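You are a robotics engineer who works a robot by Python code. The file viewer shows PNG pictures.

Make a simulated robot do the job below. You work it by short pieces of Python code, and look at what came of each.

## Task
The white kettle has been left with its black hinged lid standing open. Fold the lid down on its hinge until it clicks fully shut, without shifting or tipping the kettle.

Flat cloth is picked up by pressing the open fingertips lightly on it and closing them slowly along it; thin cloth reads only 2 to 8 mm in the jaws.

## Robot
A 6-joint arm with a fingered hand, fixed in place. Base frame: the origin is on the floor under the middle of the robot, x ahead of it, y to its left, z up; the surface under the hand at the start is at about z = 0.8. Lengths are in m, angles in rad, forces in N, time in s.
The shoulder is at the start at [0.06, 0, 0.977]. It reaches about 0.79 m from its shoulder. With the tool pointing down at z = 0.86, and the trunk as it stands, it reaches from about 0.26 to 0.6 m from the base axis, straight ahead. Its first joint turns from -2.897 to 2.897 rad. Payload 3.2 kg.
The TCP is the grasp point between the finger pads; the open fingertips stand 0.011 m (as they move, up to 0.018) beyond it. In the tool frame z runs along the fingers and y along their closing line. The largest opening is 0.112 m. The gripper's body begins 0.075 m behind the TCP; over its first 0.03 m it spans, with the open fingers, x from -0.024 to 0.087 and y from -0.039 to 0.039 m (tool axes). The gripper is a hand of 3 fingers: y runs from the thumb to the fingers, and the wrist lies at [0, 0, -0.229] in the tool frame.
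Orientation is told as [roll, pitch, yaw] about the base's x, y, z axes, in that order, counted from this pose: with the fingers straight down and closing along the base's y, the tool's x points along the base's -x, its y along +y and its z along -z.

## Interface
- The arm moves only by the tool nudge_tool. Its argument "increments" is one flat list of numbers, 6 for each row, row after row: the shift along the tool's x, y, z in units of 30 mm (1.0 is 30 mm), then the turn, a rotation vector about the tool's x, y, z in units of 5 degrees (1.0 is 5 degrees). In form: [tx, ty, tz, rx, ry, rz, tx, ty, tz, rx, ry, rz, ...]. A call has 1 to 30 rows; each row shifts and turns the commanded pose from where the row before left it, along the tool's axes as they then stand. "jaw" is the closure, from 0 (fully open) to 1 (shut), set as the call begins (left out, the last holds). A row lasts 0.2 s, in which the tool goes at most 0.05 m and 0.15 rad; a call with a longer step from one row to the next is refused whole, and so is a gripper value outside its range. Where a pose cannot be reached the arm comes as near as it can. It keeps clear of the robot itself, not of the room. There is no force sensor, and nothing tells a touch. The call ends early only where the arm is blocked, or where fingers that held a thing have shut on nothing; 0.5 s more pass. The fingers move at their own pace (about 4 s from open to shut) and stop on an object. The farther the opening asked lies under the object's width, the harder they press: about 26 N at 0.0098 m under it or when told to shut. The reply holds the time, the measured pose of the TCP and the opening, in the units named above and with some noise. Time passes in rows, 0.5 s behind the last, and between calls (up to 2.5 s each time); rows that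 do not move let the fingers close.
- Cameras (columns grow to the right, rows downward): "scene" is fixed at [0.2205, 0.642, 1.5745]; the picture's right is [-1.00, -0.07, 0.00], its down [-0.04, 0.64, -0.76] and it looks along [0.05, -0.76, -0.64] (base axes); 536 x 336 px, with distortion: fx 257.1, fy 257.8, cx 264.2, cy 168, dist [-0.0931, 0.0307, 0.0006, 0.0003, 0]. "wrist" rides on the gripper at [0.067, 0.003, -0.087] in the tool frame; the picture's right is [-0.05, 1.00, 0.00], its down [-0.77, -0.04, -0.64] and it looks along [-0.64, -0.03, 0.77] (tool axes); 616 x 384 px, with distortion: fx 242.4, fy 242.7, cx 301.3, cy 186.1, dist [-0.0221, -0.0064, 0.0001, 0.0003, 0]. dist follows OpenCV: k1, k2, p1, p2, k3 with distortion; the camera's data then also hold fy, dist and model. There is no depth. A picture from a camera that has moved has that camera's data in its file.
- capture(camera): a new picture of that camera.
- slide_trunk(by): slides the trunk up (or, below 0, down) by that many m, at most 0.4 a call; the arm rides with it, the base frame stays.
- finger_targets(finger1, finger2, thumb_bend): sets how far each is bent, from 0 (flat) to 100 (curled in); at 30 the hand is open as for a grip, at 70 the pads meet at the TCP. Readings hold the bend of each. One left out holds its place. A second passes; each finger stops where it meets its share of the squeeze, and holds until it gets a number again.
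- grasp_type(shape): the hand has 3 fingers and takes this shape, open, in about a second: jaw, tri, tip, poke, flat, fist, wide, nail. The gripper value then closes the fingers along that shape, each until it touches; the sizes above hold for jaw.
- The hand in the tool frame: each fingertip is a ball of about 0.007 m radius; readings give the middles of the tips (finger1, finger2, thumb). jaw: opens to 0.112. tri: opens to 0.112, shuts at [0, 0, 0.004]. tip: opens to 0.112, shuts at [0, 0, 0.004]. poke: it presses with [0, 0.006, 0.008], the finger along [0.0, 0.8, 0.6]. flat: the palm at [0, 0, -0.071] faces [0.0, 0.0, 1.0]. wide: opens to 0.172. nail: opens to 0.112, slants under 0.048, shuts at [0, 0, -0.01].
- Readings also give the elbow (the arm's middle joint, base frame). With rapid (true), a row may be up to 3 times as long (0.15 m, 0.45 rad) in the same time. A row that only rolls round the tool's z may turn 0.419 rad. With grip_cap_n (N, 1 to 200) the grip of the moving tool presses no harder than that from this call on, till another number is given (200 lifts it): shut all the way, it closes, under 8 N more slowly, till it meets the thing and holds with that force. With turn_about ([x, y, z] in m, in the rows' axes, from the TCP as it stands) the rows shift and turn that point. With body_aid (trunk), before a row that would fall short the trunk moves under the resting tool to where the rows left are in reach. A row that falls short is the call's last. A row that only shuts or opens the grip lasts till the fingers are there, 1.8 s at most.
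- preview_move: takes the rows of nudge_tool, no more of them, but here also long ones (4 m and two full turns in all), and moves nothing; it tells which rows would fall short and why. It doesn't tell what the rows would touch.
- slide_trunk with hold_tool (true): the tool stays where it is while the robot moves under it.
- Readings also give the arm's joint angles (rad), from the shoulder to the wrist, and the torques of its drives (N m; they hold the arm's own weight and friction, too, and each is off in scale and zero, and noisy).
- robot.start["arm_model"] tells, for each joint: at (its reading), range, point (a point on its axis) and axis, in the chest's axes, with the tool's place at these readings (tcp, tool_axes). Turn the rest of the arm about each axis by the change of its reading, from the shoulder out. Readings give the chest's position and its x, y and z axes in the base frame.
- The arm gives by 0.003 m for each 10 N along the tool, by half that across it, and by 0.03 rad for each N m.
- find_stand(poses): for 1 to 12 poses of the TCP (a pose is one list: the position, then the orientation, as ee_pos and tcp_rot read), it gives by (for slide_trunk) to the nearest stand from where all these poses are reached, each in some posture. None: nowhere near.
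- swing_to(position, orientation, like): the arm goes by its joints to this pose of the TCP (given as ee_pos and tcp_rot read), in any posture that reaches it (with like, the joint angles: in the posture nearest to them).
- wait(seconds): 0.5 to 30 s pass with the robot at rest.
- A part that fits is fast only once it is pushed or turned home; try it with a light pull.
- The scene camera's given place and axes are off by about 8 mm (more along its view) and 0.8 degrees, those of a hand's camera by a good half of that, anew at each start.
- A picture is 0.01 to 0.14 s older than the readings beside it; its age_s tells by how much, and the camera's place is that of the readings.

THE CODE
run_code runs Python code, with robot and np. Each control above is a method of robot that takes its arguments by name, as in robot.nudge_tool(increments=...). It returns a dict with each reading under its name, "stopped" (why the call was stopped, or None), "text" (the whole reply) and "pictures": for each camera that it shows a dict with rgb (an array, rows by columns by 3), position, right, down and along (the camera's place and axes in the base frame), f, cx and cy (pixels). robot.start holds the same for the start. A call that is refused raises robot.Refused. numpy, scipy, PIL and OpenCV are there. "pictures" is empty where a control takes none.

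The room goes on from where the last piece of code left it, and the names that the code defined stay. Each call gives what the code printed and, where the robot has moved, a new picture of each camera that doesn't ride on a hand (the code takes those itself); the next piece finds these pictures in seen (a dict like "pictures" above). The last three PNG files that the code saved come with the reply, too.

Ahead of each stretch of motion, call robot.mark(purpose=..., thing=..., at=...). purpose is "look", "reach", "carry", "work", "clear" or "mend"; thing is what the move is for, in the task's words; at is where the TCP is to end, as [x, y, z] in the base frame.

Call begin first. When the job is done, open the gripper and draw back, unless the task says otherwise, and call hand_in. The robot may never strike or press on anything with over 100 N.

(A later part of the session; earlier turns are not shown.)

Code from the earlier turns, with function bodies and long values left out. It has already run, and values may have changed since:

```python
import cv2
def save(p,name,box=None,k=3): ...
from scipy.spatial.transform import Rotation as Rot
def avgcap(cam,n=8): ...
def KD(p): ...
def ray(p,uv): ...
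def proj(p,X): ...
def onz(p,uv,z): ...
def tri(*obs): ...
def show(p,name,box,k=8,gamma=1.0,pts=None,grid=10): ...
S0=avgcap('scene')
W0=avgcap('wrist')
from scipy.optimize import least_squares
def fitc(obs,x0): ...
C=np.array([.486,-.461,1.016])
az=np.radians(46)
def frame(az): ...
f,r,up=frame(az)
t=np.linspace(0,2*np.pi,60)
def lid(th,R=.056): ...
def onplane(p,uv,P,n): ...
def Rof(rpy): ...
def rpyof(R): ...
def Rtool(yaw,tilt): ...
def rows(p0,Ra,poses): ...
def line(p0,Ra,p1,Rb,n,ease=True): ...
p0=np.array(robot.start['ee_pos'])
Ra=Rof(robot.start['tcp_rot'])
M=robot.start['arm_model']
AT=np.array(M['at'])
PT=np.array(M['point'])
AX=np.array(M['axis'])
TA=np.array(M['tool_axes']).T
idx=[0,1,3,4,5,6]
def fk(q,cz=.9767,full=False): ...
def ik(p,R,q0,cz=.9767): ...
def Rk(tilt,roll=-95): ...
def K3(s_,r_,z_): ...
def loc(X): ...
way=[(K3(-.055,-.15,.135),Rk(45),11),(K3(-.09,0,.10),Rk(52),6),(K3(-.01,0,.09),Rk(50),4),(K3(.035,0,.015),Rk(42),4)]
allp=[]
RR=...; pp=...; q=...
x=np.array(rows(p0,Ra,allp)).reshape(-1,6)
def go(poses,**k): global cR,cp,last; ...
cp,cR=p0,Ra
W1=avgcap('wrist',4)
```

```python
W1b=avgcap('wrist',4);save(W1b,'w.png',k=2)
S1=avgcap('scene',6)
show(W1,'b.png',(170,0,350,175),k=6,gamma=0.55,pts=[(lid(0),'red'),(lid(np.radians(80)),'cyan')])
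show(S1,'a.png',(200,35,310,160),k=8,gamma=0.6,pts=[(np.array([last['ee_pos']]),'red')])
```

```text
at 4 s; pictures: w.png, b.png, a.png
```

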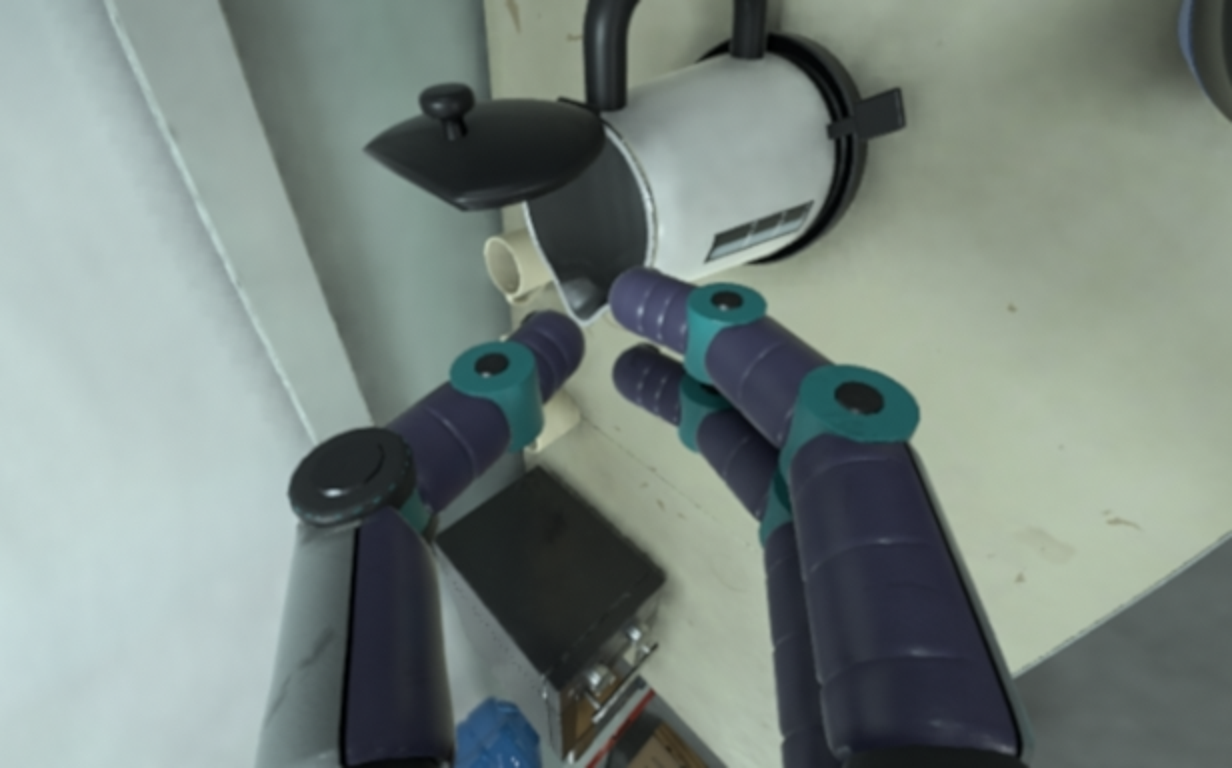

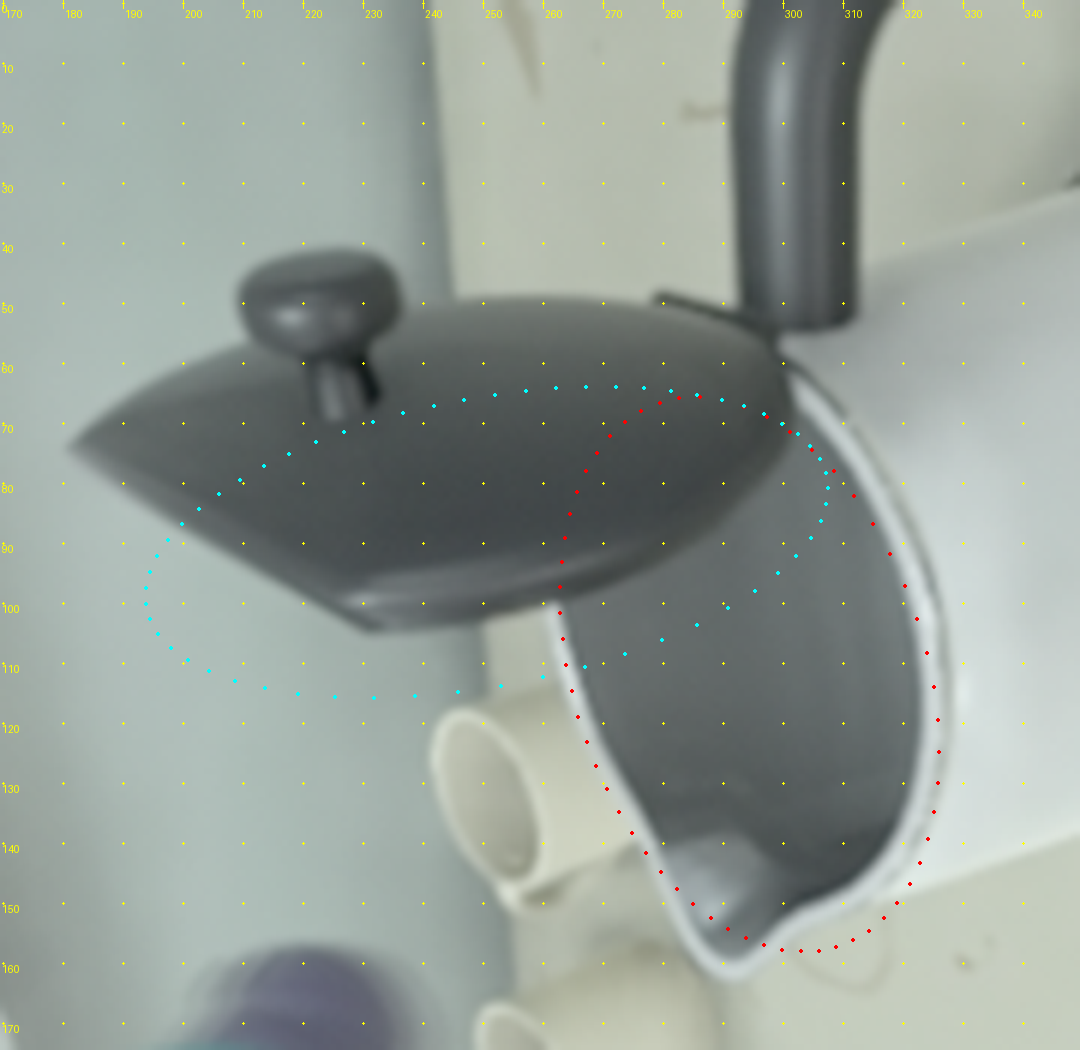

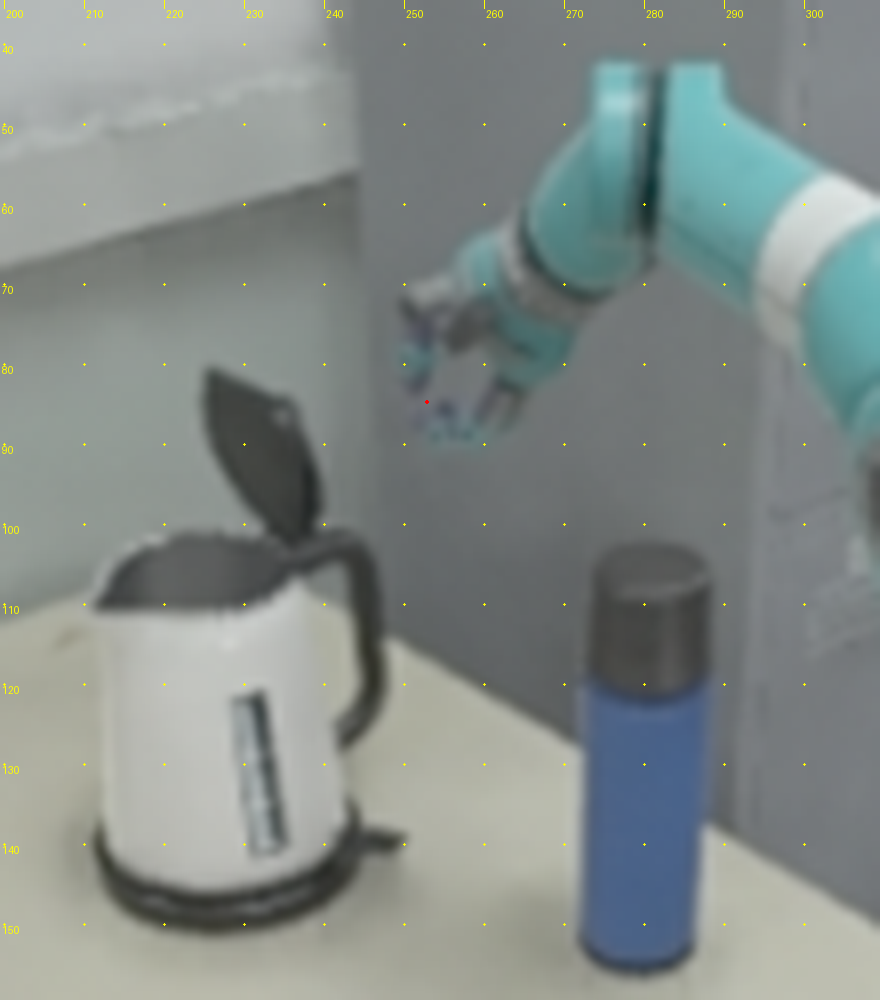

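```python
def T(n,*o):
    X,e=tri(*o);print(n,X,loc(X),e);return X
sp=T('spout',(W1,(291.5,162.5)),(W0,(211.5,258)),(S0,(211.3,110.5)))
T('spout ww',(W1,(291.5,162.5)),(W0,(211.5,258)))
kn=T('knob',(W1,(222.5,50)),(W0,(96,266)),(S0,(235,86)))
T('knob ww',(W1,(222.5,50)),(W0,(96,266)))
T('knob ws',(W1,(222.5,50)),(S0,(235,86)))
nc=T('near corner',(W1,(231,104.5)),(S0,(225.5,80.3)))
print(proj(W0,nc))
fc=T('far corner',(W1,(180.5,74)),(W0,(97,297)))
print(proj(S0,fc))
T('far corner alt',(W1,(180.5,74)),(S0,(225.5,80.3)))
T('near alt',(W1,(231,104.5)),(W0,(97,297)))
T('wtl',(S0,(228.3,121.7)),(W0,(209,207.5)),(W1,(352,131)))
T('wtr',(S0,(232.5,120.7)),(W0,(199.5,201.5)),(W1,(357.5,117)))
T('wbr',(S0,(235.5,141)),(W0,(219,162)),(W1,(407,100)))
T('switch',(S0,(250,139)),(W0,(193,129)),(W1,(450,43.5)))
for nm,uv in dict(h1=(279,49),h2=(298,55),rimb=(302,62),hroot=(303,53)).items():
    print(nm,[loc(onz(W1,uv,z)).tolist() for z in (1.005,1.016,1.022)])
for uv in [(302,63),(310,73),(319,89),(324,104),(326,120),(324,135),(318,145),(308,150.5),(299,155),(291.5,161.5),(285,155),(278,141),(270,127),(264,111),(261.5,100)]:
    print(uv,loc(onz(W1,uv,1.016)))
for uv in [(180,222),(190,226.5),(200,235),(205,244),(211,257),(200,259),(186,259.5)]: print('W0',uv,loc(onz(W0,uv,1.016)))
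for uv in [(301,30),(303,10),(306,0)]: print('handle',loc(onz(W1,uv,1.005)))
T('handle low root',(W1,(373.5,27)),(S0,(241.5,126)))
```

```text
spout [ 0.538  -0.4091  1.0156] [ 0.0735  0.0014 -0.0004] [0.0031, 0.0028, 0.0022]
spout ww [ 0.5467 -0.4108  1.0086] [ 0.0783  0.0088 -0.0074] [0.0019, 0.0019]
knob [ 0.4413 -0.5241  1.0908] [-0.0764  0.0117  0.0748] [0.002, 0.0026, 0.0007]
knob ww [ 0.4507 -0.5316  1.085 ] [-0.0753  0.0237  0.069 ] [0.0017, 0.0017]
knob ws [ 0.4408 -0.5259  1.0897] [-0.0781  0.0126  0.0737] [0.0003, 0.0003]
near corner [ 0.4701 -0.49    1.1127] [-0.0319  0.0087  0.0967] [0.019, 0.019]
[[119.79120039 289.86151609]]
far corner [ 0.496  -0.542   1.1114] [-0.0513  0.0635  0.0954] [0.0011, 0.0011]
[[223.89439958  80.21093391]]
far corner alt [ 0.4871 -0.5367  1.1147] [-0.0537  0.0534  0.0987] [0.0015, 0.0015]
near alt [ 0.4002 -0.458   1.1442] [-0.0574 -0.0638  0.1282] [0.0121, 0.0121]
wtl [ 0.4624 -0.408   0.9601] [ 0.0217 -0.0538 -0.0559] [0.002, 0.0027, 0.003]
wtr [ 0.4449 -0.4197  0.9604] [ 0.0012 -0.0583 -0.0556] [0.0009, 0.0031, 0.0031]
wbr [ 0.4362 -0.4111  0.8503] [ 0.0013 -0.0705 -0.1657] [0.0013, 0.0024, 0.0027]
switch [ 0.3648 -0.4473  0.8401] [-0.0743 -0.0967 -0.1759] [0.0041, 0.0023, 0.0047]
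h1 [[-0.0673, 0.0333, -0.011], [-0.0703, 0.0206, 0.0], [-0.0719, 0.0136, 0.006]]
h2 [[-0.066, 0.0017, -0.011], [-0.069, -0.0094, 0.0], [-0.0706, -0.0154, 0.006]]
rimb [[-0.0601, -0.0048, -0.011], [-0.0634, -0.0155, 0.0], [-0.0652, -0.0214, 0.006]]
hroot [[-0.0692, -0.0058, -0.011], [-0.072, -0.0165, 0.0], [-0.0735, -0.0223, 0.006]]
(302, 63) [-0.0624 -0.0156  0.    ]
(310, 73) [-0.0551 -0.0276  0.    ]
(319, 89) [-0.0423 -0.0414  0.    ]
(324, 104) [-0.029  -0.0499  0.    ]
(326, 120) [-0.0128 -0.0547  0.    ]
(324, 135) [ 0.0053 -0.0541  0.    ]
(318, 145) [ 0.0214 -0.0467  0.    ]
(308, 150.5) [ 0.0358 -0.0313  0.    ]
(299, 155) [ 0.0497 -0.0157  0.    ]
(291.5, 161.5) [ 0.0671 -0.0014  0.    ]
(285, 155) [0.0627 0.0121 0.    ]
(278, 141) [0.0463 0.0266 0.    ]
(270, 127) [0.031  0.0432 0.    ]
(264, 111) [0.0113 0.0549 0.    ]
(261.5, 100) [-0.0029  0.0589  0.    ]
W0 (180, 222) [-0.0092 -0.0552  0.    ]
W0 (190, 226.5) [ 0.0076 -0.0558  0.    ]
W0 (200, 235) [ 0.0296 -0.0468  0.    ]
W0 (205, 244) [ 0.0474 -0.03    0.    ]
W0 (211, 257) [ 0.0739 -0.0017  0.    ]
W0 (200, 259) [0.0616 0.0179 0.    ]
W0 (186, 259.5) [0.0426 0.0372 0.    ]
handle [-0.09   -0.0018 -0.011 ]
handle [-0.1072 -0.0037 -0.011 ]
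handle [-0.1154 -0.0073 -0.011 ]
handle low root [ 0.4199 -0.5184  0.8743] [-0.0872 -0.0077 -0.1417] [0.0003, 0.0003]
at 4 s; pictures: none, as the robot has not moved
```

```python
for rr in (-.02,-.03,-.04,-.05):
    X=onplane(W1,(231,104.5),C+r*rr,r);print('near corner',loc(X),proj(S0,X).round(1),proj(W0,X).round(1))
for rr in (-.005,0.003,.01,.02):
    X=onplane(W1,(222.5,50),C+r*rr,r);print('knob',loc(X),proj(S0,X).round(1),proj(W0,X).round(1),'stem',loc(onplane(W1,(227,66),C+r*rr,r)),'top',loc(onplane(W1,(221.5,43),C+r*rr,r)))
near=[(231,104.5),(245,103.5),(262,100),(275,95),(288,86),(298,75),(302,66)]
far=[(225.5,80.3),(224.7,85),(225.7,90),(229,96),(233,100.7)]
obs=[(W1,u) for u in near]+[(S0,u) for u in far]+[(W1,(180.5,74))]+[(S0,u) for u in [(239.5,96),(238,90)]]
def model(x):
    da,th,R_,hs,hz,rc=x
    f2,r2,_=frame(az+da);c=C+r*rc;H=c+f2*hs+up*hz
    e=f2*np.cos(th)+up*np.sin(th);n=-f2*np.sin(th)+up*np.cos(th)
    return H,e,n,r2,H-e*hs-n*hz
def res(x):
    H,e,n,r2,cc=model(x);tt=np.linspace(0,2*np.pi,720)
    P=cc+x[2]*(np.outer(np.cos(tt),e)+np.outer(np.sin(tt),r2))
    o=[]
    for p,u in obs: o.append(cv2.pointPolygonTest(proj(p,P).astype(np.float32),(float(u[0]),float(u[1])),True))
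    return o+[(x[4]-.002)/.004,(x[5]-.002)/.003]
s_=least_squares(res,[0.02,1.42,.056,-.066,.002,.002],diff_step=1e-2,x_scale=[.1,.1,.01,.01,.01,.01]);print(s_.x.round(4),np.degrees(s_.x[:2]),np.round(s_.fun,1))
H,e,n,r2,cc=model(s_.x);P=cc+s_.x[2]*(np.outer(np.cos(t),e)+np.outer(np.sin(t),r2))
for u in [(231,104.5),(180.5,74)]:
    X=onplane(W1,u,cc,n);print(loc(X),(X-H)@e,(X-H)@r2)
show(W1,'b.png',(170,0,350,175),k=6,gamma=0.55,pts=[(P,'cyan'),(H+np.outer(np.linspace(-.02,.02,9),r2),'red')])
show(S0,'a.png',(200,70,265,130),k=14,gamma=0.55,pts=[(P,'cyan')])
for nm,uv,x_ in [('f1 j1',(429,199),.0195),('f1 j2',(363,150),.0185),('f1 tip',(320,150),.01),('th j2',(245,181.5),.0085),('f1 j1 edge',(459,206),.0195),('f1 j2 edge',(383,153),.0185)]:
    X=onplane(W1b,uv,cp+cR[:,0]*x_,cR[:,0]);print(nm,(cR.T@(X-cp)).round(4))
```

```text
near corner [-0.0421 -0.02    0.0912] [[232.8  86.6]] [[120.1 275.5]]
near corner [-0.0464 -0.03    0.0968] [[234.8  85.8]] [[116.5 275.2]]
near corner [-0.0507 -0.04    0.1024] [[236.8  85. ]] [[112.5 274.8]]
near corner [-0.055 -0.05   0.108] [[238.8  84.2]] [[108.3 274.5]]
knob [-0.0816 -0.005   0.0832] [[237.7  85. ]] [[ 89.5 263.4]] stem [-0.069  -0.005   0.0812] top [-0.0867 -0.005   0.0832]
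knob [-0.08    0.003   0.0788] [[236.5  85.5]] [[ 91.6 263.5]] stem [-0.0669  0.003   0.0766] top [-0.0853  0.003   0.0788]
knob [-0.0786  0.01    0.0749] [[235.4  86. ]] [[ 93.3 263.5]] stem [-0.0651  0.01    0.0726] top [-0.0841  0.01    0.0749]
knob [-0.0766  0.02    0.0693] [[233.9  86.6]] [[ 95.7 263.6]] stem [-0.0624  0.02    0.0669] top [-0.0823  0.02    0.0693]
[-1.5000e-02  1.4065e+00  6.1500e-02 -6.6700e-02 -1.4000e-03  8.1000e-03] [-0.86186227 80.58588626] [ 1.  -0.3 -1.2 -1.1  0.7  1.7 -1.   0.9 -0.1 -0.7 -0.8 -1.1 -0.4  1.
  1.  -0.9  2. ]
[-0.0503 -0.0391  0.1019] 0.10444677477404757 -0.04636723986115176
[-0.0524  0.0595  0.0981] 0.10059984348023056 0.052197345675175665
f1 j1 [ 0.0195  0.0369 -0.0341]
f1 j2 [ 0.0185  0.0241 -0.0046]
f1 tip [0.01   0.0087 0.0109]
th j2 [ 0.0085 -0.0226 -0.0081]
f1 j1 edge [ 0.0195  0.0438 -0.0373]
f1 j2 edge [ 0.0185  0.031  -0.0073]
at 4 s; pictures: b.png, a.png
```

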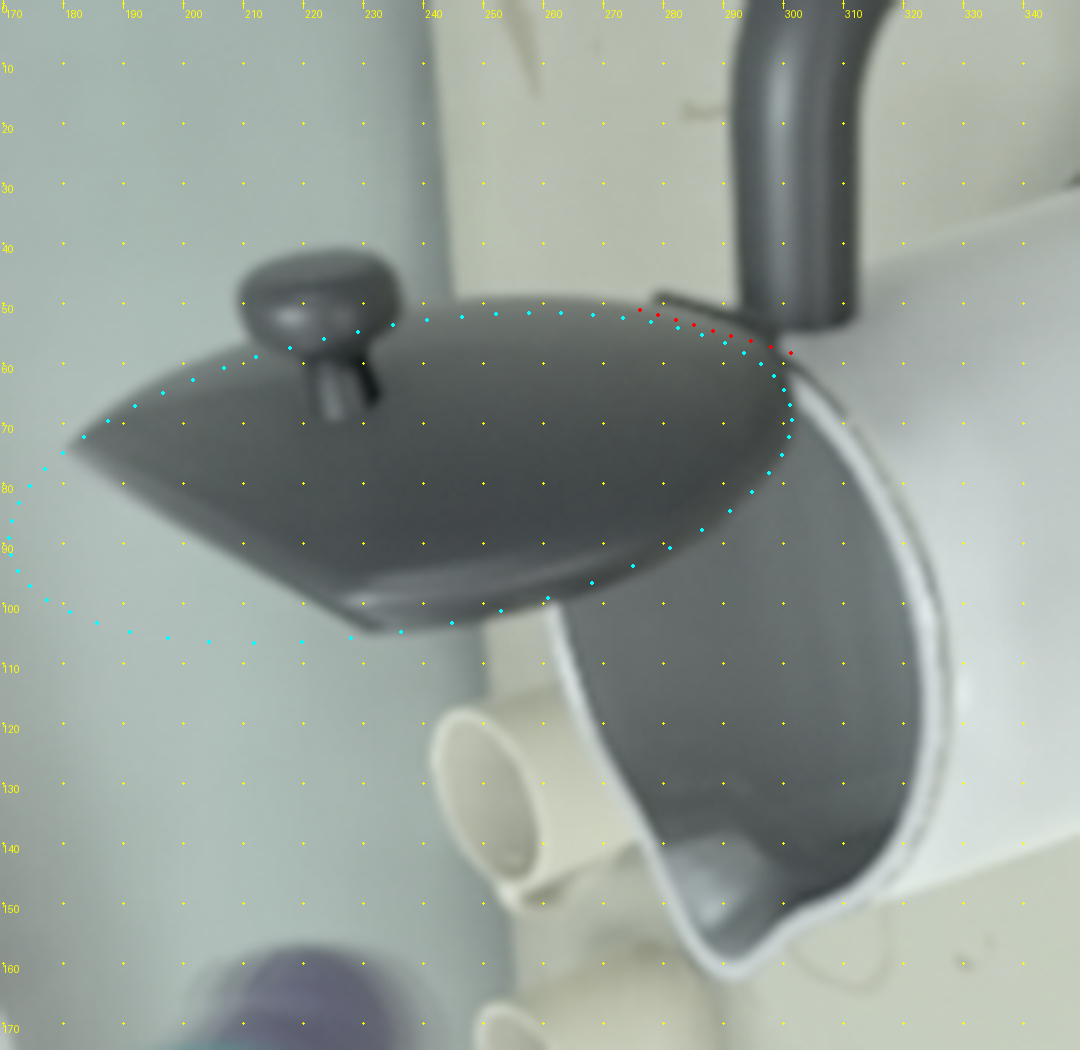

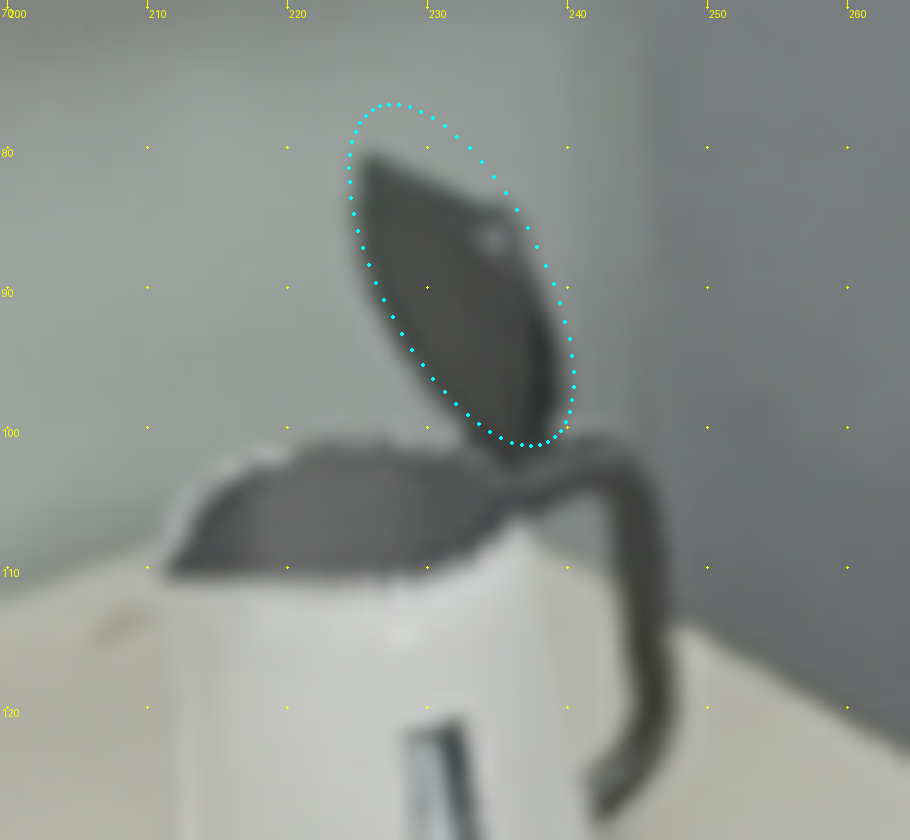

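```python
def bez(P,Ra_,Rb,n):
    rv=Rot.from_matrix(Ra_.T@Rb).as_rotvec();o=[]
    for i in range(1,n+1):
        s=i/n;s=.4*s+.6*(3*s*s-2*s**3)
        o.append(((1-s)**2*P[0]+2*s*(1-s)*P[1]+s*s*P[2],Ra_@Rot.from_rotvec(rv*s).as_matrix()))
    return o
tgt=K3(-.114,.017,.097)
pl=bez([cp,K3(-.119,-.095,.113),tgt],cR,Rk(53),9)
pv=robot.preview_move(increments=rows(cp,cR,pl))['text'];print(pv)
print(ik(tgt,Rk(53),np.array(last['joint angles'])))
if 'every row is in reach' in pv:
    robot.mark(purpose='reach',thing='kettle lid',at=[float(v) for v in tgt])
    go(pl)
    W2=avgcap('wrist',4);save(W2,'w.png',k=2)
    S2=avgcap('scene',4);show(S2,'a.png',(200,35,310,160),k=8,gamma=0.6)
```

```text
every row is in reach
fingertips at the last pose, as now bent (base frame): [[0.411, -0.565, 1.106], [0.425, -0.55, 1.105], [0.427, -0.564, 1.121]]
(array([1.08197215, 0.82470006, 0.        , 0.49422725, 0.0094284 ,
       1.10701714, 2.37646655]), np.float64(2.70577253424649e-12))
t: 6.8
ee_pos: [0.4165, -0.5564, 1.113]
tcp_rot: [-0.919, 0.075, 0.848]
grip_width: 0.0002
shape: jaw
bend: [74.0, 74.0, 73.0]
fingertips: [[0.01, -0.0014, 0.0019], [-0.0104, -0.0013, 0.0019], [0.0004, -0.0016, -0.001]]
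joint angles: [1.082, 0.834, 0.0, 0.471, -0.01, 1.122, 2.384]
joint torques: [0.12, -12.22, -0.07, -4.89, 0.17, -0.42, 0.02]
elbow: [0.1735, -0.2147, 1.1498]
joints allow a turn about the tool's z of: [0.524, -5.236]
trunk travel left (down, up): [-0.46, 0.13]
chest position: [-0.0002, 0.0006, 0.9767]
chest axes: [[1.0, 0.0, 0.0001], [0.0, 1.0, 0.0], [-0.0001, 0.0, 1.0]]
cmd [-0.114  0.017  0.097] meas [-0.1169  0.0163  0.097 ] rot err [-0.005  0.009  0.   ]
at 7 s; pictures: scene, w.png, a.png
```

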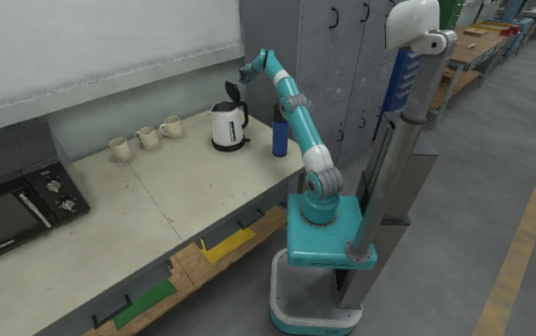

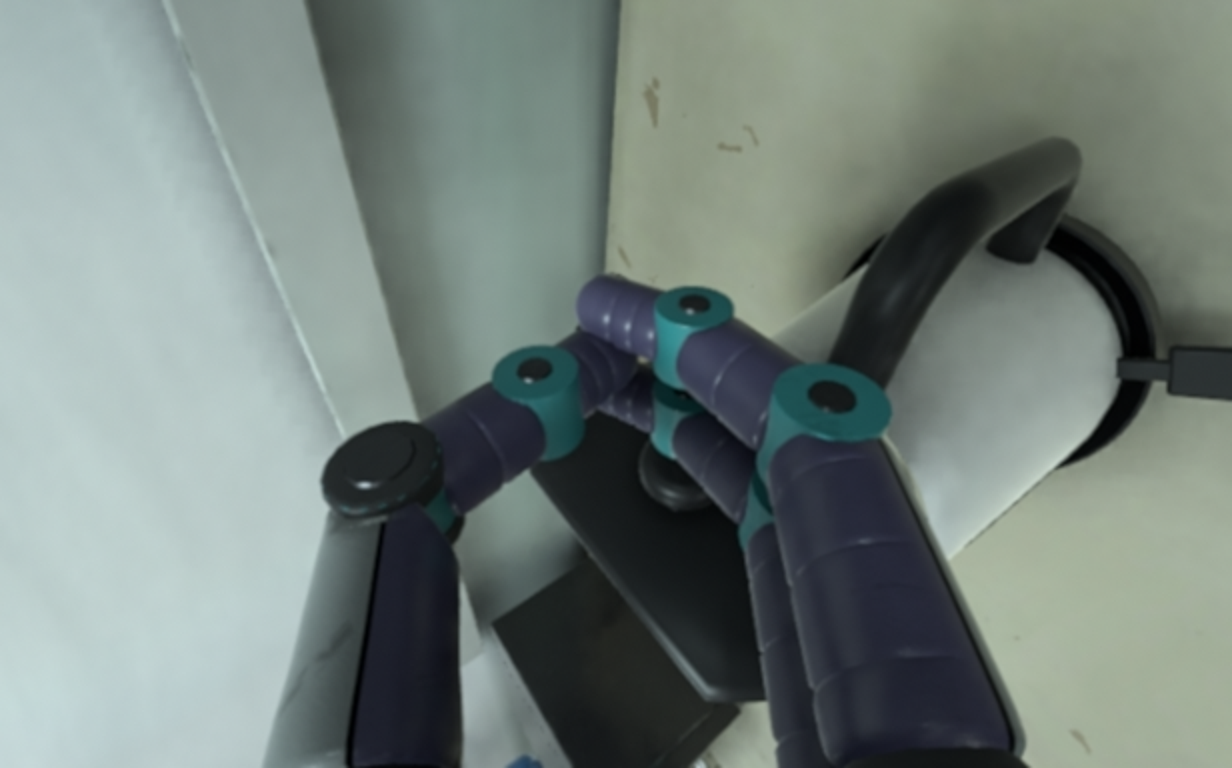

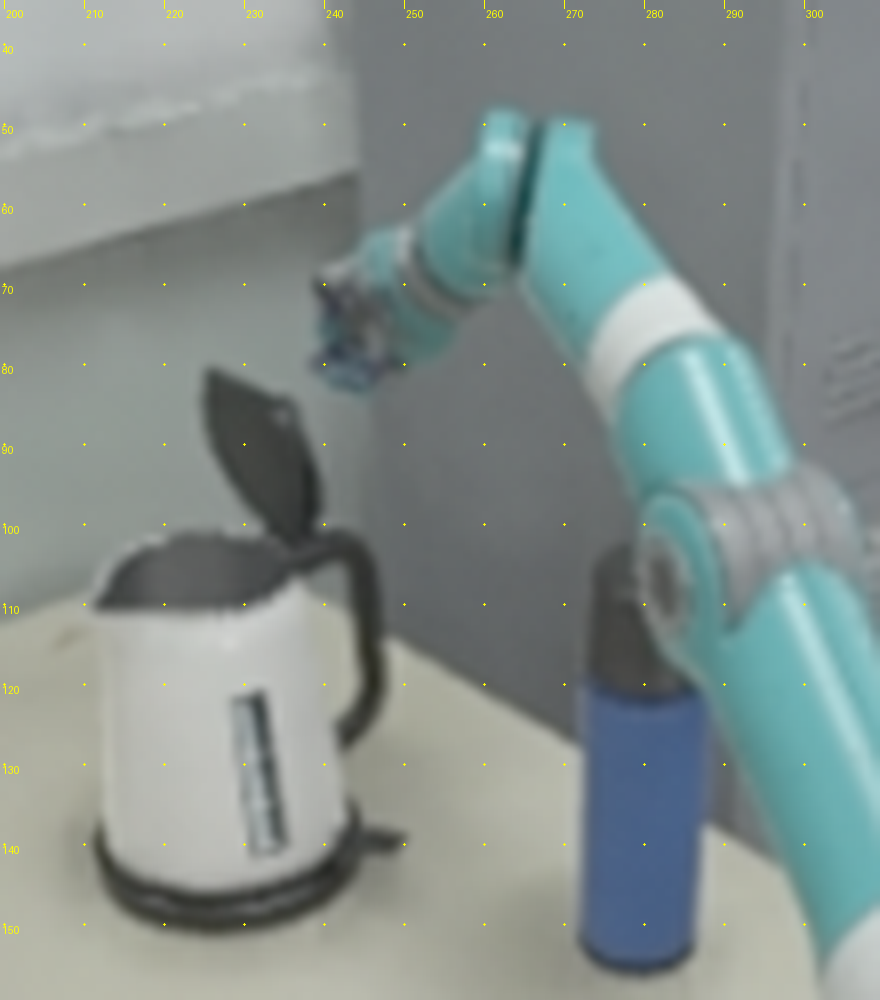

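```python
show(W2,'b.png',(250,130,400,360),k=5,gamma=0.5,pts=[(np.array([K3(-.0796,.005,.078)]),'red'),(np.array([K3(-.0855,.005,.079)]),'lime')])
kn=T('knob',(W1,(222.5,50)),(W2,(340.5,234)))
T('near corner',(W1,(231,104.5)),(W2,(353,350)))
T('handle low root',(W1,(373.5,24)),(W2,(506,125)))
T('switch',(W1,(450,43.5)),(W2,(640,174)))
T('switch root',(W1,(414,66)),(W2,(559,184)))
mp,mR=np.array(last['ee_pos']),Rof(last['tcp_rot'])
print('cam in tool',mR.T@(W2['position']-mp))
print('knob in tool',mR.T@(kn-mp))
for nm,uv,x_ in [('f1 j1',(415.5,198),.0195),('f1 j2',(347,151.5),.0185),('f1 tip',(305,153),.01),('f2 j2',(340,197.5),-.0015),('th j2',(267,185),.0085)]:
    X=onplane(W2,uv,mp+mR[:,0]*x_,mR[:,0]);print(nm,(mR.T@(X-mp)).round(4),loc(X))
print(proj(W2,mp+np.array(last['fingertips'])@mR.T))
for uv in [(432,175),(445,135),(470,105)]: print('handle',loc(onz(W2,uv,1.005)))
```

```text
knob [ 0.4314 -0.5201  1.0946] [-0.0804  0.0018  0.0786] [0.0008, 0.0008]
near corner [ 0.424  -0.4704  1.1176] [-0.0498 -0.0381  0.1016] [0.0003, 0.0003]
handle low root [ 0.4237 -0.5248  0.8638] [-0.0892 -0.0005 -0.1522] [0.0006, 0.0006]
switch [ 0.3537 -0.4486  0.8503] [-0.083  -0.1038 -0.1657] [0.0036, 0.0036]
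switch root [ 0.407  -0.4492  0.8444] [-0.0464 -0.065  -0.1716] [0.0006, 0.0006]
cam in tool [ 0.06667842  0.00452639 -0.08545426]
knob in tool [-0.0383541   0.02016543 -0.0007608 ]
f1 j1 [ 0.0195  0.0344 -0.0354] [-0.139  -0.0318  0.0926]
f1 j2 [ 0.0185  0.0192 -0.0079] [-0.1369 -0.0008  0.0879]
f1 tip [0.01   0.0035 0.0059] [-0.1272  0.0193  0.0914]
f2 j2 [-0.0015  0.0173 -0.0112] [-0.1168 -0.0032  0.0899]
th j2 [ 0.0085 -0.0114 -0.0136] [-0.1243  0.0127  0.1149]
[[293.73712505 158.44203468]
 [296.79744636 194.20542373]
 [294.58442496 180.31265494]]
handle [-0.0847 -0.0002 -0.011 ]
handle [-0.1148  0.0029 -0.011 ]
handle [-0.1365 -0.0031 -0.011 ]
at 7 s; pictures: b.png
```

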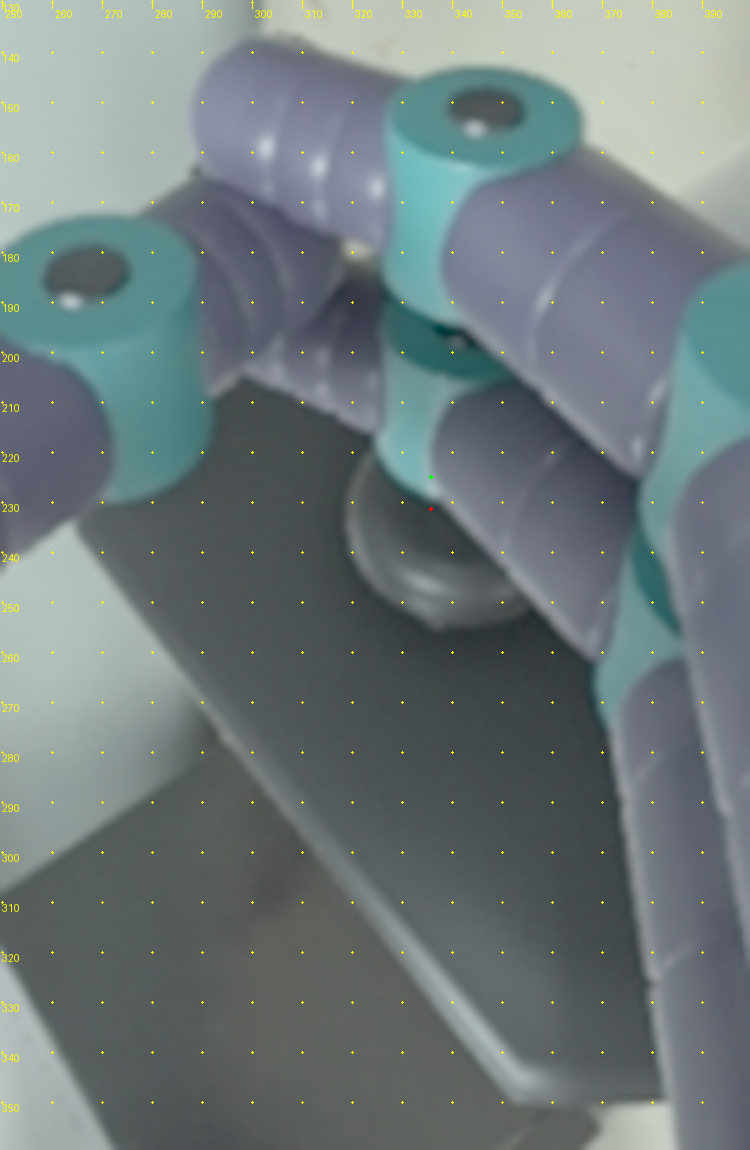

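```python
def ballpts(p,c,rad=.007):
    d=c-p['position'];D=np.linalg.norm(d);d/=D;a=np.cross(d,[0,0,1.]);a/=np.linalg.norm(a);b=np.cross(d,a)
    return c+rad*(np.outer(np.cos(t),a)+np.outer(np.sin(t),b))
ft0=p0+np.array(robot.start['fingertips'])@Ra.T
ft2=mp+np.array(last['fingertips'])@mR.T
show(W0,'a.png',(115,145,195,205),k=10,gamma=.6,pts=[(ballpts(W0,c),'red') for c in ft0])
show(W0,'b.png',(410,115,500,215),k=9,gamma=.6,pts=[(ballpts(W0,c),'red') for c in ft0])
show(W2,'c.png',(265,125,345,215),k=10,gamma=.6,pts=[(ballpts(W2,c),'red') for c in ft2])
```

```text
at 7 s; pictures: a.png, b.png, c.png
```

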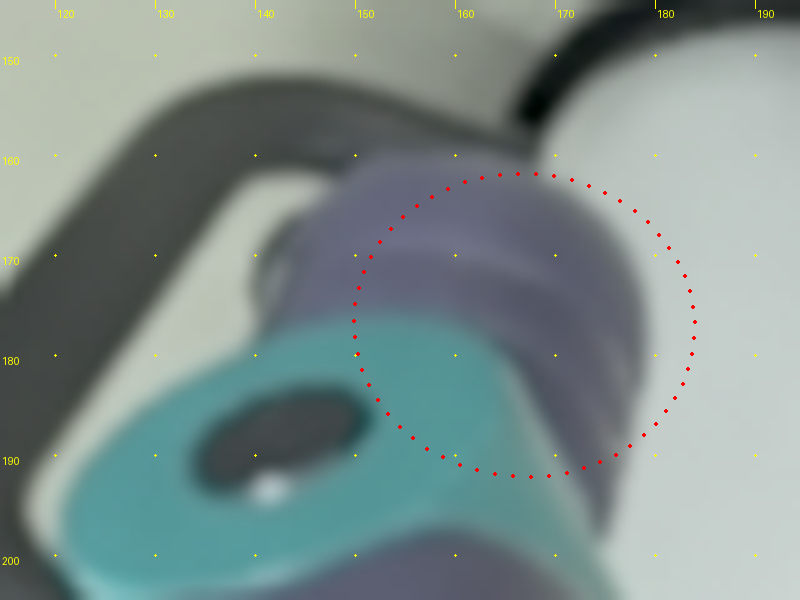

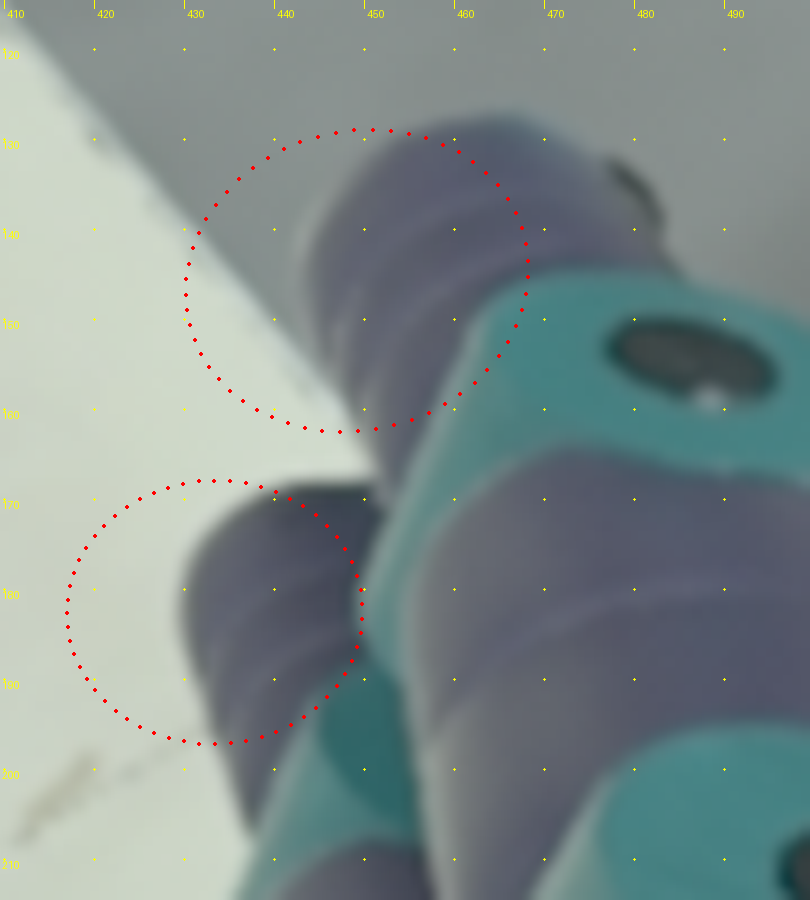

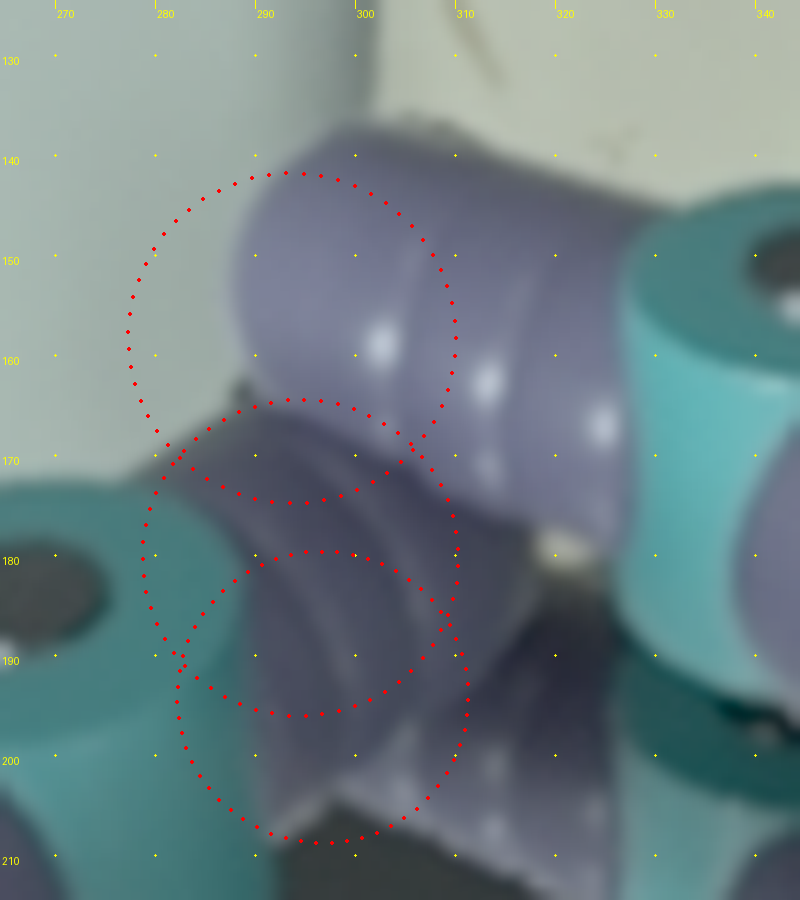

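```python
def adj(p,x):
    A=np.c_[p['right'],p['down'],p['along']];B=A@Rot.from_rotvec(x[3:6]).as_matrix()
    q=dict(p);q['position']=p['position']+A@x[:3];q['right'],q['down'],q['along']=B.T;return q
A0=np.mean([R_.T@np.c_[p['right'],p['down'],p['along']] for R_,p in ((Ra,W0),(mR,W2))],0)
WT=dict(W0);WT['position']=np.array([.067,.003,-.087]);WT['right'],WT['down'],WT['along']=A0.T
tips=[((0,-.063,.0036),(161.5,175)),((.0102,.0622,.0045),(463.5,144.5)),((-.0102,.0622,.0045),(446.5,183)),((.0102,-.0014,.0019),(304.5,153.5)),((0,-.0016,-.001),(302,178))]
cams=dict(S=S0,A=W0,B=W1,C=W2)
feat={'spout':dict(B=(291.5,162.5),A=(211.5,258),S=(211.3,110.5)),'knob':dict(B=(222.5,50),C=(340.5,234)),
'near':dict(B=(231,104.5),C=(353,350),S=(236,84.5)),'far':dict(B=(180.5,74),A=(97,297),S=(225.5,80.3)),
'wtl':dict(S=(228.3,121.7),A=(209,207.5),B=(352,131)),'wtr':dict(S=(232.5,120.7),A=(199.5,201.5),B=(357.5,117)),
'wbr':dict(S=(235.5,141),A=(219,162),B=(407,100)),'sw':dict(S=(250,139),A=(193,129),B=(450,43.5)),
'swroot':dict(B=(414,66),C=(559,184),A=(200,150)),'hlow':dict(B=(373.5,24),C=(506,125)),
'mug3':dict(S=(171.5,119.5),A=(209.5,275.5),B=(250.5,132)),'mug1':dict(S=(117.5,141),A=(289,304.5),B=(260.5,213)),'mug2':dict(A=(253,291),B=(257,179)),
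'spot':dict(S=(210.3,184.7),A=(344,171))}
feat.pop('spot')
names=list(feat);X0=np.concatenate([tri(*[(cams[c],u) for c,u in feat[n_].items()])[0] for n_ in names])
def res(x):
    cs={k:adj(p,x[6:12] if k=='S' else x[:6]) for k,p in cams.items()};o=[]
    for X,u in tips:o+=list((proj(adj(WT,x[:6]),np.array(X))[0]-u)/1.5)
    for i,n_ in enumerate(names):
        for c,u in feat[n_].items():o+=list((proj(cs[c],x[12+3*i:15+3*i])[0]-u)/dict(S=.6,A=1,B=1.2,C=2.5)[c])
    return np.r_[o,x[:3]/.005,x[3:6]/.008,x[6:9]/.009,x[9:12]/.014]
ba=least_squares(res,np.r_[np.zeros(12),X0],loss='soft_l1');xw=ba.x[:6];xs=ba.x[6:12]
print(xw.round(4),xs.round(4),np.round(ba.fun,1))
for i,n_ in enumerate(names):print(n_,loc(ba.x[12+3*i:15+3*i]))
W1c,W2c,S0c,W0c,WTc=adj(W1,xw),adj(W2,xw),adj(S0,xs),adj(W0,xw),adj(WT,xw)
rimB=[(302,63),(310,73),(319,89),(324,104),(326,120),(324,135),(270,127),(264,111),(261.5,100)]
x_,e_=fitc([(W1c,u) for u in rimB]+[(S0c,u) for u in [(220,101.7),(225,101),(231,102),(233,109.7),(228,111.4),(222,111.4)]]+[(W0c,u) for u in [(180,222),(190,226.5),(200,235)]],[.48,-.46,1.01,.06]);print('rim',loc(x_[:3]),x_[3],e_)
for z in (0,.004,.008,.012): print('hinge',loc(onz(W1c,(279,49),C[2]+z)),loc(onz(W1c,(298,55),C[2]+z)))
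for nm,uv,x_ in [('f1 j1',(415.5,198),.0195),('f1 j2',(347,151.5),.0185),('f1 j2 edge',(366,153),.0185),('f1 tip',(304.5,153.5),.01),('f2 j2',(340,197.5),-.0015),('th j2',(267,185),.0085)]:
    print(nm,onplane(WTc,uv,np.array([x_,0,0]),np.array([1.,0,0])).round(4))
```

```text
[-0.0017 -0.0006  0.01   -0.0102 -0.0036 -0.0005] [-0.0003  0.003  -0.0015 -0.0005 -0.0052  0.0028] [ 0.4  1.3 -0.  -0.8 -0.   0.2 -1.4 -0.3  0.7  0.1 -0.5  0.1  0.  -0.2
  0.3  0.5  0.4 -0.2 -0.6  0.2 -0.6 -0.2  0.5  0.2 -0.9  1.2  0.9 -0.5
  0.2  1.4  0.2 -0.6  0.2  0.2 -0.1 -0.1 -0.2  0.1 -0.1 -0.2 -0.  -0.6
 -0.3  0.2 -0.1 -0.4  0.3 -0.2 -0.1 -0.2  1.   0.1 -0.  -0.4 -0.5  0.2
  0.4 -0.3 -0.6  0.5 -0.1 -0.1 -0.   0.   0.1 -0.1 -0.2 -0.3 -0.2  0.1
  0.7  0.  -0.2 -0.1 -0.9  0.1  0.8  0.5 -0.   0.3  0.3 -0.1 -0.3 -0.1
  2.  -1.3 -0.5 -0.1 -0.   0.3 -0.2 -0.  -0.4  0.2]
spout [ 0.0779  0.0053 -0.0018]
knob [-0.072   0.0095  0.0748]
near [-0.0425 -0.0318  0.0985]
far [-0.0478  0.0536  0.0982]
wtl [ 0.0267 -0.0493 -0.0573]
wtr [ 0.0062 -0.0536 -0.0568]
wbr [ 0.0073 -0.065  -0.1666]
sw [-0.0686 -0.0919 -0.1774]
swroot [-0.0363 -0.0576 -0.1757]
hlow [-0.0793  0.0078 -0.1577]
mug3 [ 0.1772  0.2784 -0.1196]
mug1 [ 0.4698  0.2704 -0.1194]
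mug2 [ 0.3303  0.2782 -0.123 ]
rim [ 0.0035  0.0127 -0.0071] 0.0573 [ 0.0015 -0.0001 -0.0006 -0.0001  0.0006  0.0012  0.0014  0.0008  0.0016
 -0.0012 -0.0001 -0.0032  0.0029  0.0018 -0.0049 -0.0003 -0.0001 -0.0012]
hinge [-0.0623  0.0234  0.    ] [-0.0612 -0.0061  0.    ]
hinge [-0.0634  0.0187  0.004 ] [-0.0624 -0.0101  0.004 ]
hinge [-0.0646  0.0141  0.008 ] [-0.0636 -0.0142  0.008 ]
hinge [-0.0657  0.0094  0.012 ] [-0.0647 -0.0182  0.012 ]
f1 j1 [ 0.0195  0.0268 -0.0353]
f1 j2 [ 0.0185  0.0135 -0.0114]
f1 j2 edge [ 0.0185  0.0194 -0.0128]
f1 tip [ 0.01   -0.0006  0.0018]
f2 j2 [-0.0015  0.0122 -0.0117]
th j2 [ 0.0085 -0.0137 -0.0149]
at 7 s; pictures: none, as the robot has not moved
```

```python
Hs,Hz,Hr=-.0615,-.001,.009; KE,KN=.0733,.0285
Mt=np.array([-.0102,.006,-.005])
def arc(thd,extra=0):
    th=np.radians(thd);u=np.clip((80.5-thd)/72,0,1)
    E=KE+.001+.0092*u;N=KN+.007+extra
    s=Hs+E*np.cos(th)-N*np.sin(th);z=Hz+E*np.sin(th)+N*np.cos(th)
    R_=Rk(53-10*u,-95)
    return K3(s,Hr-.026*(s-Hs),z)-R_@Mt,R_
a0=arc(80.5,.008)
pl=[(cp+(a0[0]-cp)*np.array([.35,.35,.55]),cR),(a0[0]-f*.002,cR),arc(80.5,.002)]+[arc(x) for x in (77,72,66,60,54,48,43,40)]
q=np.array(last['joint angles'])
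for a,B in pl+[arc(20),arc(0),arc(-6)]:
    q,e=ik(a,B,q);print(loc(a),q.round(2),round(e,4))
pv=robot.preview_move(increments=rows(cp,cR,pl+[arc(20),arc(0),arc(-6)]))['text'];print(pv)
if 'every row is in reach' in pv:
    robot.mark(purpose='work',thing='kettle lid',at=[float(v) for v in arc(0)[0]])
    go(pl)
    W3=avgcap('wrist',4);show(W3,'w.png',(0,0,616,384),k=2,gamma=.65,grid=0)
    S3=avgcap('scene',4);show(S3,'a.png',(200,55,290,160),k=9,gamma=0.6)
```

```text
[-0.1097  0.0173  0.0887] [1.07 0.78 0.   0.61 0.05 1.02 2.38] 0.0
[-0.1038  0.0179  0.0819] [1.06 0.76 0.   0.68 0.07 0.96 2.4 ] 0.0
[-0.0959  0.0178  0.0809] [1.05 0.74 0.   0.73 0.07 0.93 2.42] 0.0
[-0.0889  0.0176  0.0822] [1.03 0.74 0.   0.72 0.04 0.94 2.44] 0.0
[-0.0816  0.0174  0.084 ] [1.02 0.74 0.   0.69 0.   0.98 2.46] 0.0
[-0.0726  0.0172  0.0852] [ 1.    0.75  0.    0.67 -0.04  1.01  2.49] 0.0
[-0.0634  0.017   0.0854] [ 0.98  0.75  0.    0.64 -0.07  1.04  2.51] 0.0
[-0.0542  0.0168  0.0847] [ 0.96  0.76  0.    0.63 -0.11  1.07  2.53] 0.0
[-0.045   0.0166  0.0829] [ 0.94  0.76  0.    0.61 -0.14  1.09  2.55] 0.0
[-0.0375  0.0164  0.0806] [ 0.92  0.77  0.    0.61 -0.16  1.1   2.57] 0.0
[-0.0331  0.0163  0.0789] [ 0.91  0.77  0.    0.61 -0.17  1.11  2.58] 0.0
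[-0.0062  0.0157  0.0617] [ 0.85  0.78  0.    0.63 -0.23  1.13  2.64] 0.0
[0.0124 0.0153 0.0355] [ 0.82  0.76  0.    0.75 -0.24  1.03  2.71] 0.0
[0.0156 0.0152 0.0266] [ 0.81  0.75  0.    0.8  -0.22  0.98  2.74] 0.0
every row is in reach
fingertips at the last pose, as now bent (base frame): [[0.502, -0.472, 1.042], [0.515, -0.457, 1.041], [0.508, -0.463, 1.045]]
t: 9.5
ee_pos: [0.4752, -0.498, 1.0933]
tcp_rot: [-0.822, 0.069, 0.859]
grip_width: 0.0008
shape: jaw
bend: [72.0, 71.0, 68.0]
fingertips: [[0.0102, 0.0032, 0.0037], [-0.0101, 0.0033, 0.0038], [-0.0004, -0.0051, 0.0003]]
joint angles: [0.915, 0.784, 0.0, 0.579, -0.183, 1.129, 2.576]
joint torques: [0.32, -12.03, -0.09, -4.87, 0.11, -0.45, -0.03]
elbow: [0.2011, -0.1853, 1.1625]
joints allow a turn about the tool's z of: [0.349, -5.585]
trunk travel left (down, up): [-0.46, 0.13]
chest position: [-0.0001, 0.0005, 0.9767]
chest axes: [[1.0, 0.0, 0.0], [0.0, 1.0, 0.0001], [0.0, -0.0001, 1.0]]
cmd [-0.0331  0.0163  0.0789] meas [-0.0341  0.0179  0.0773] rot err [-0.003  0.005 -0.001]
at 10 s; pictures: scene, w.png, a.png
```

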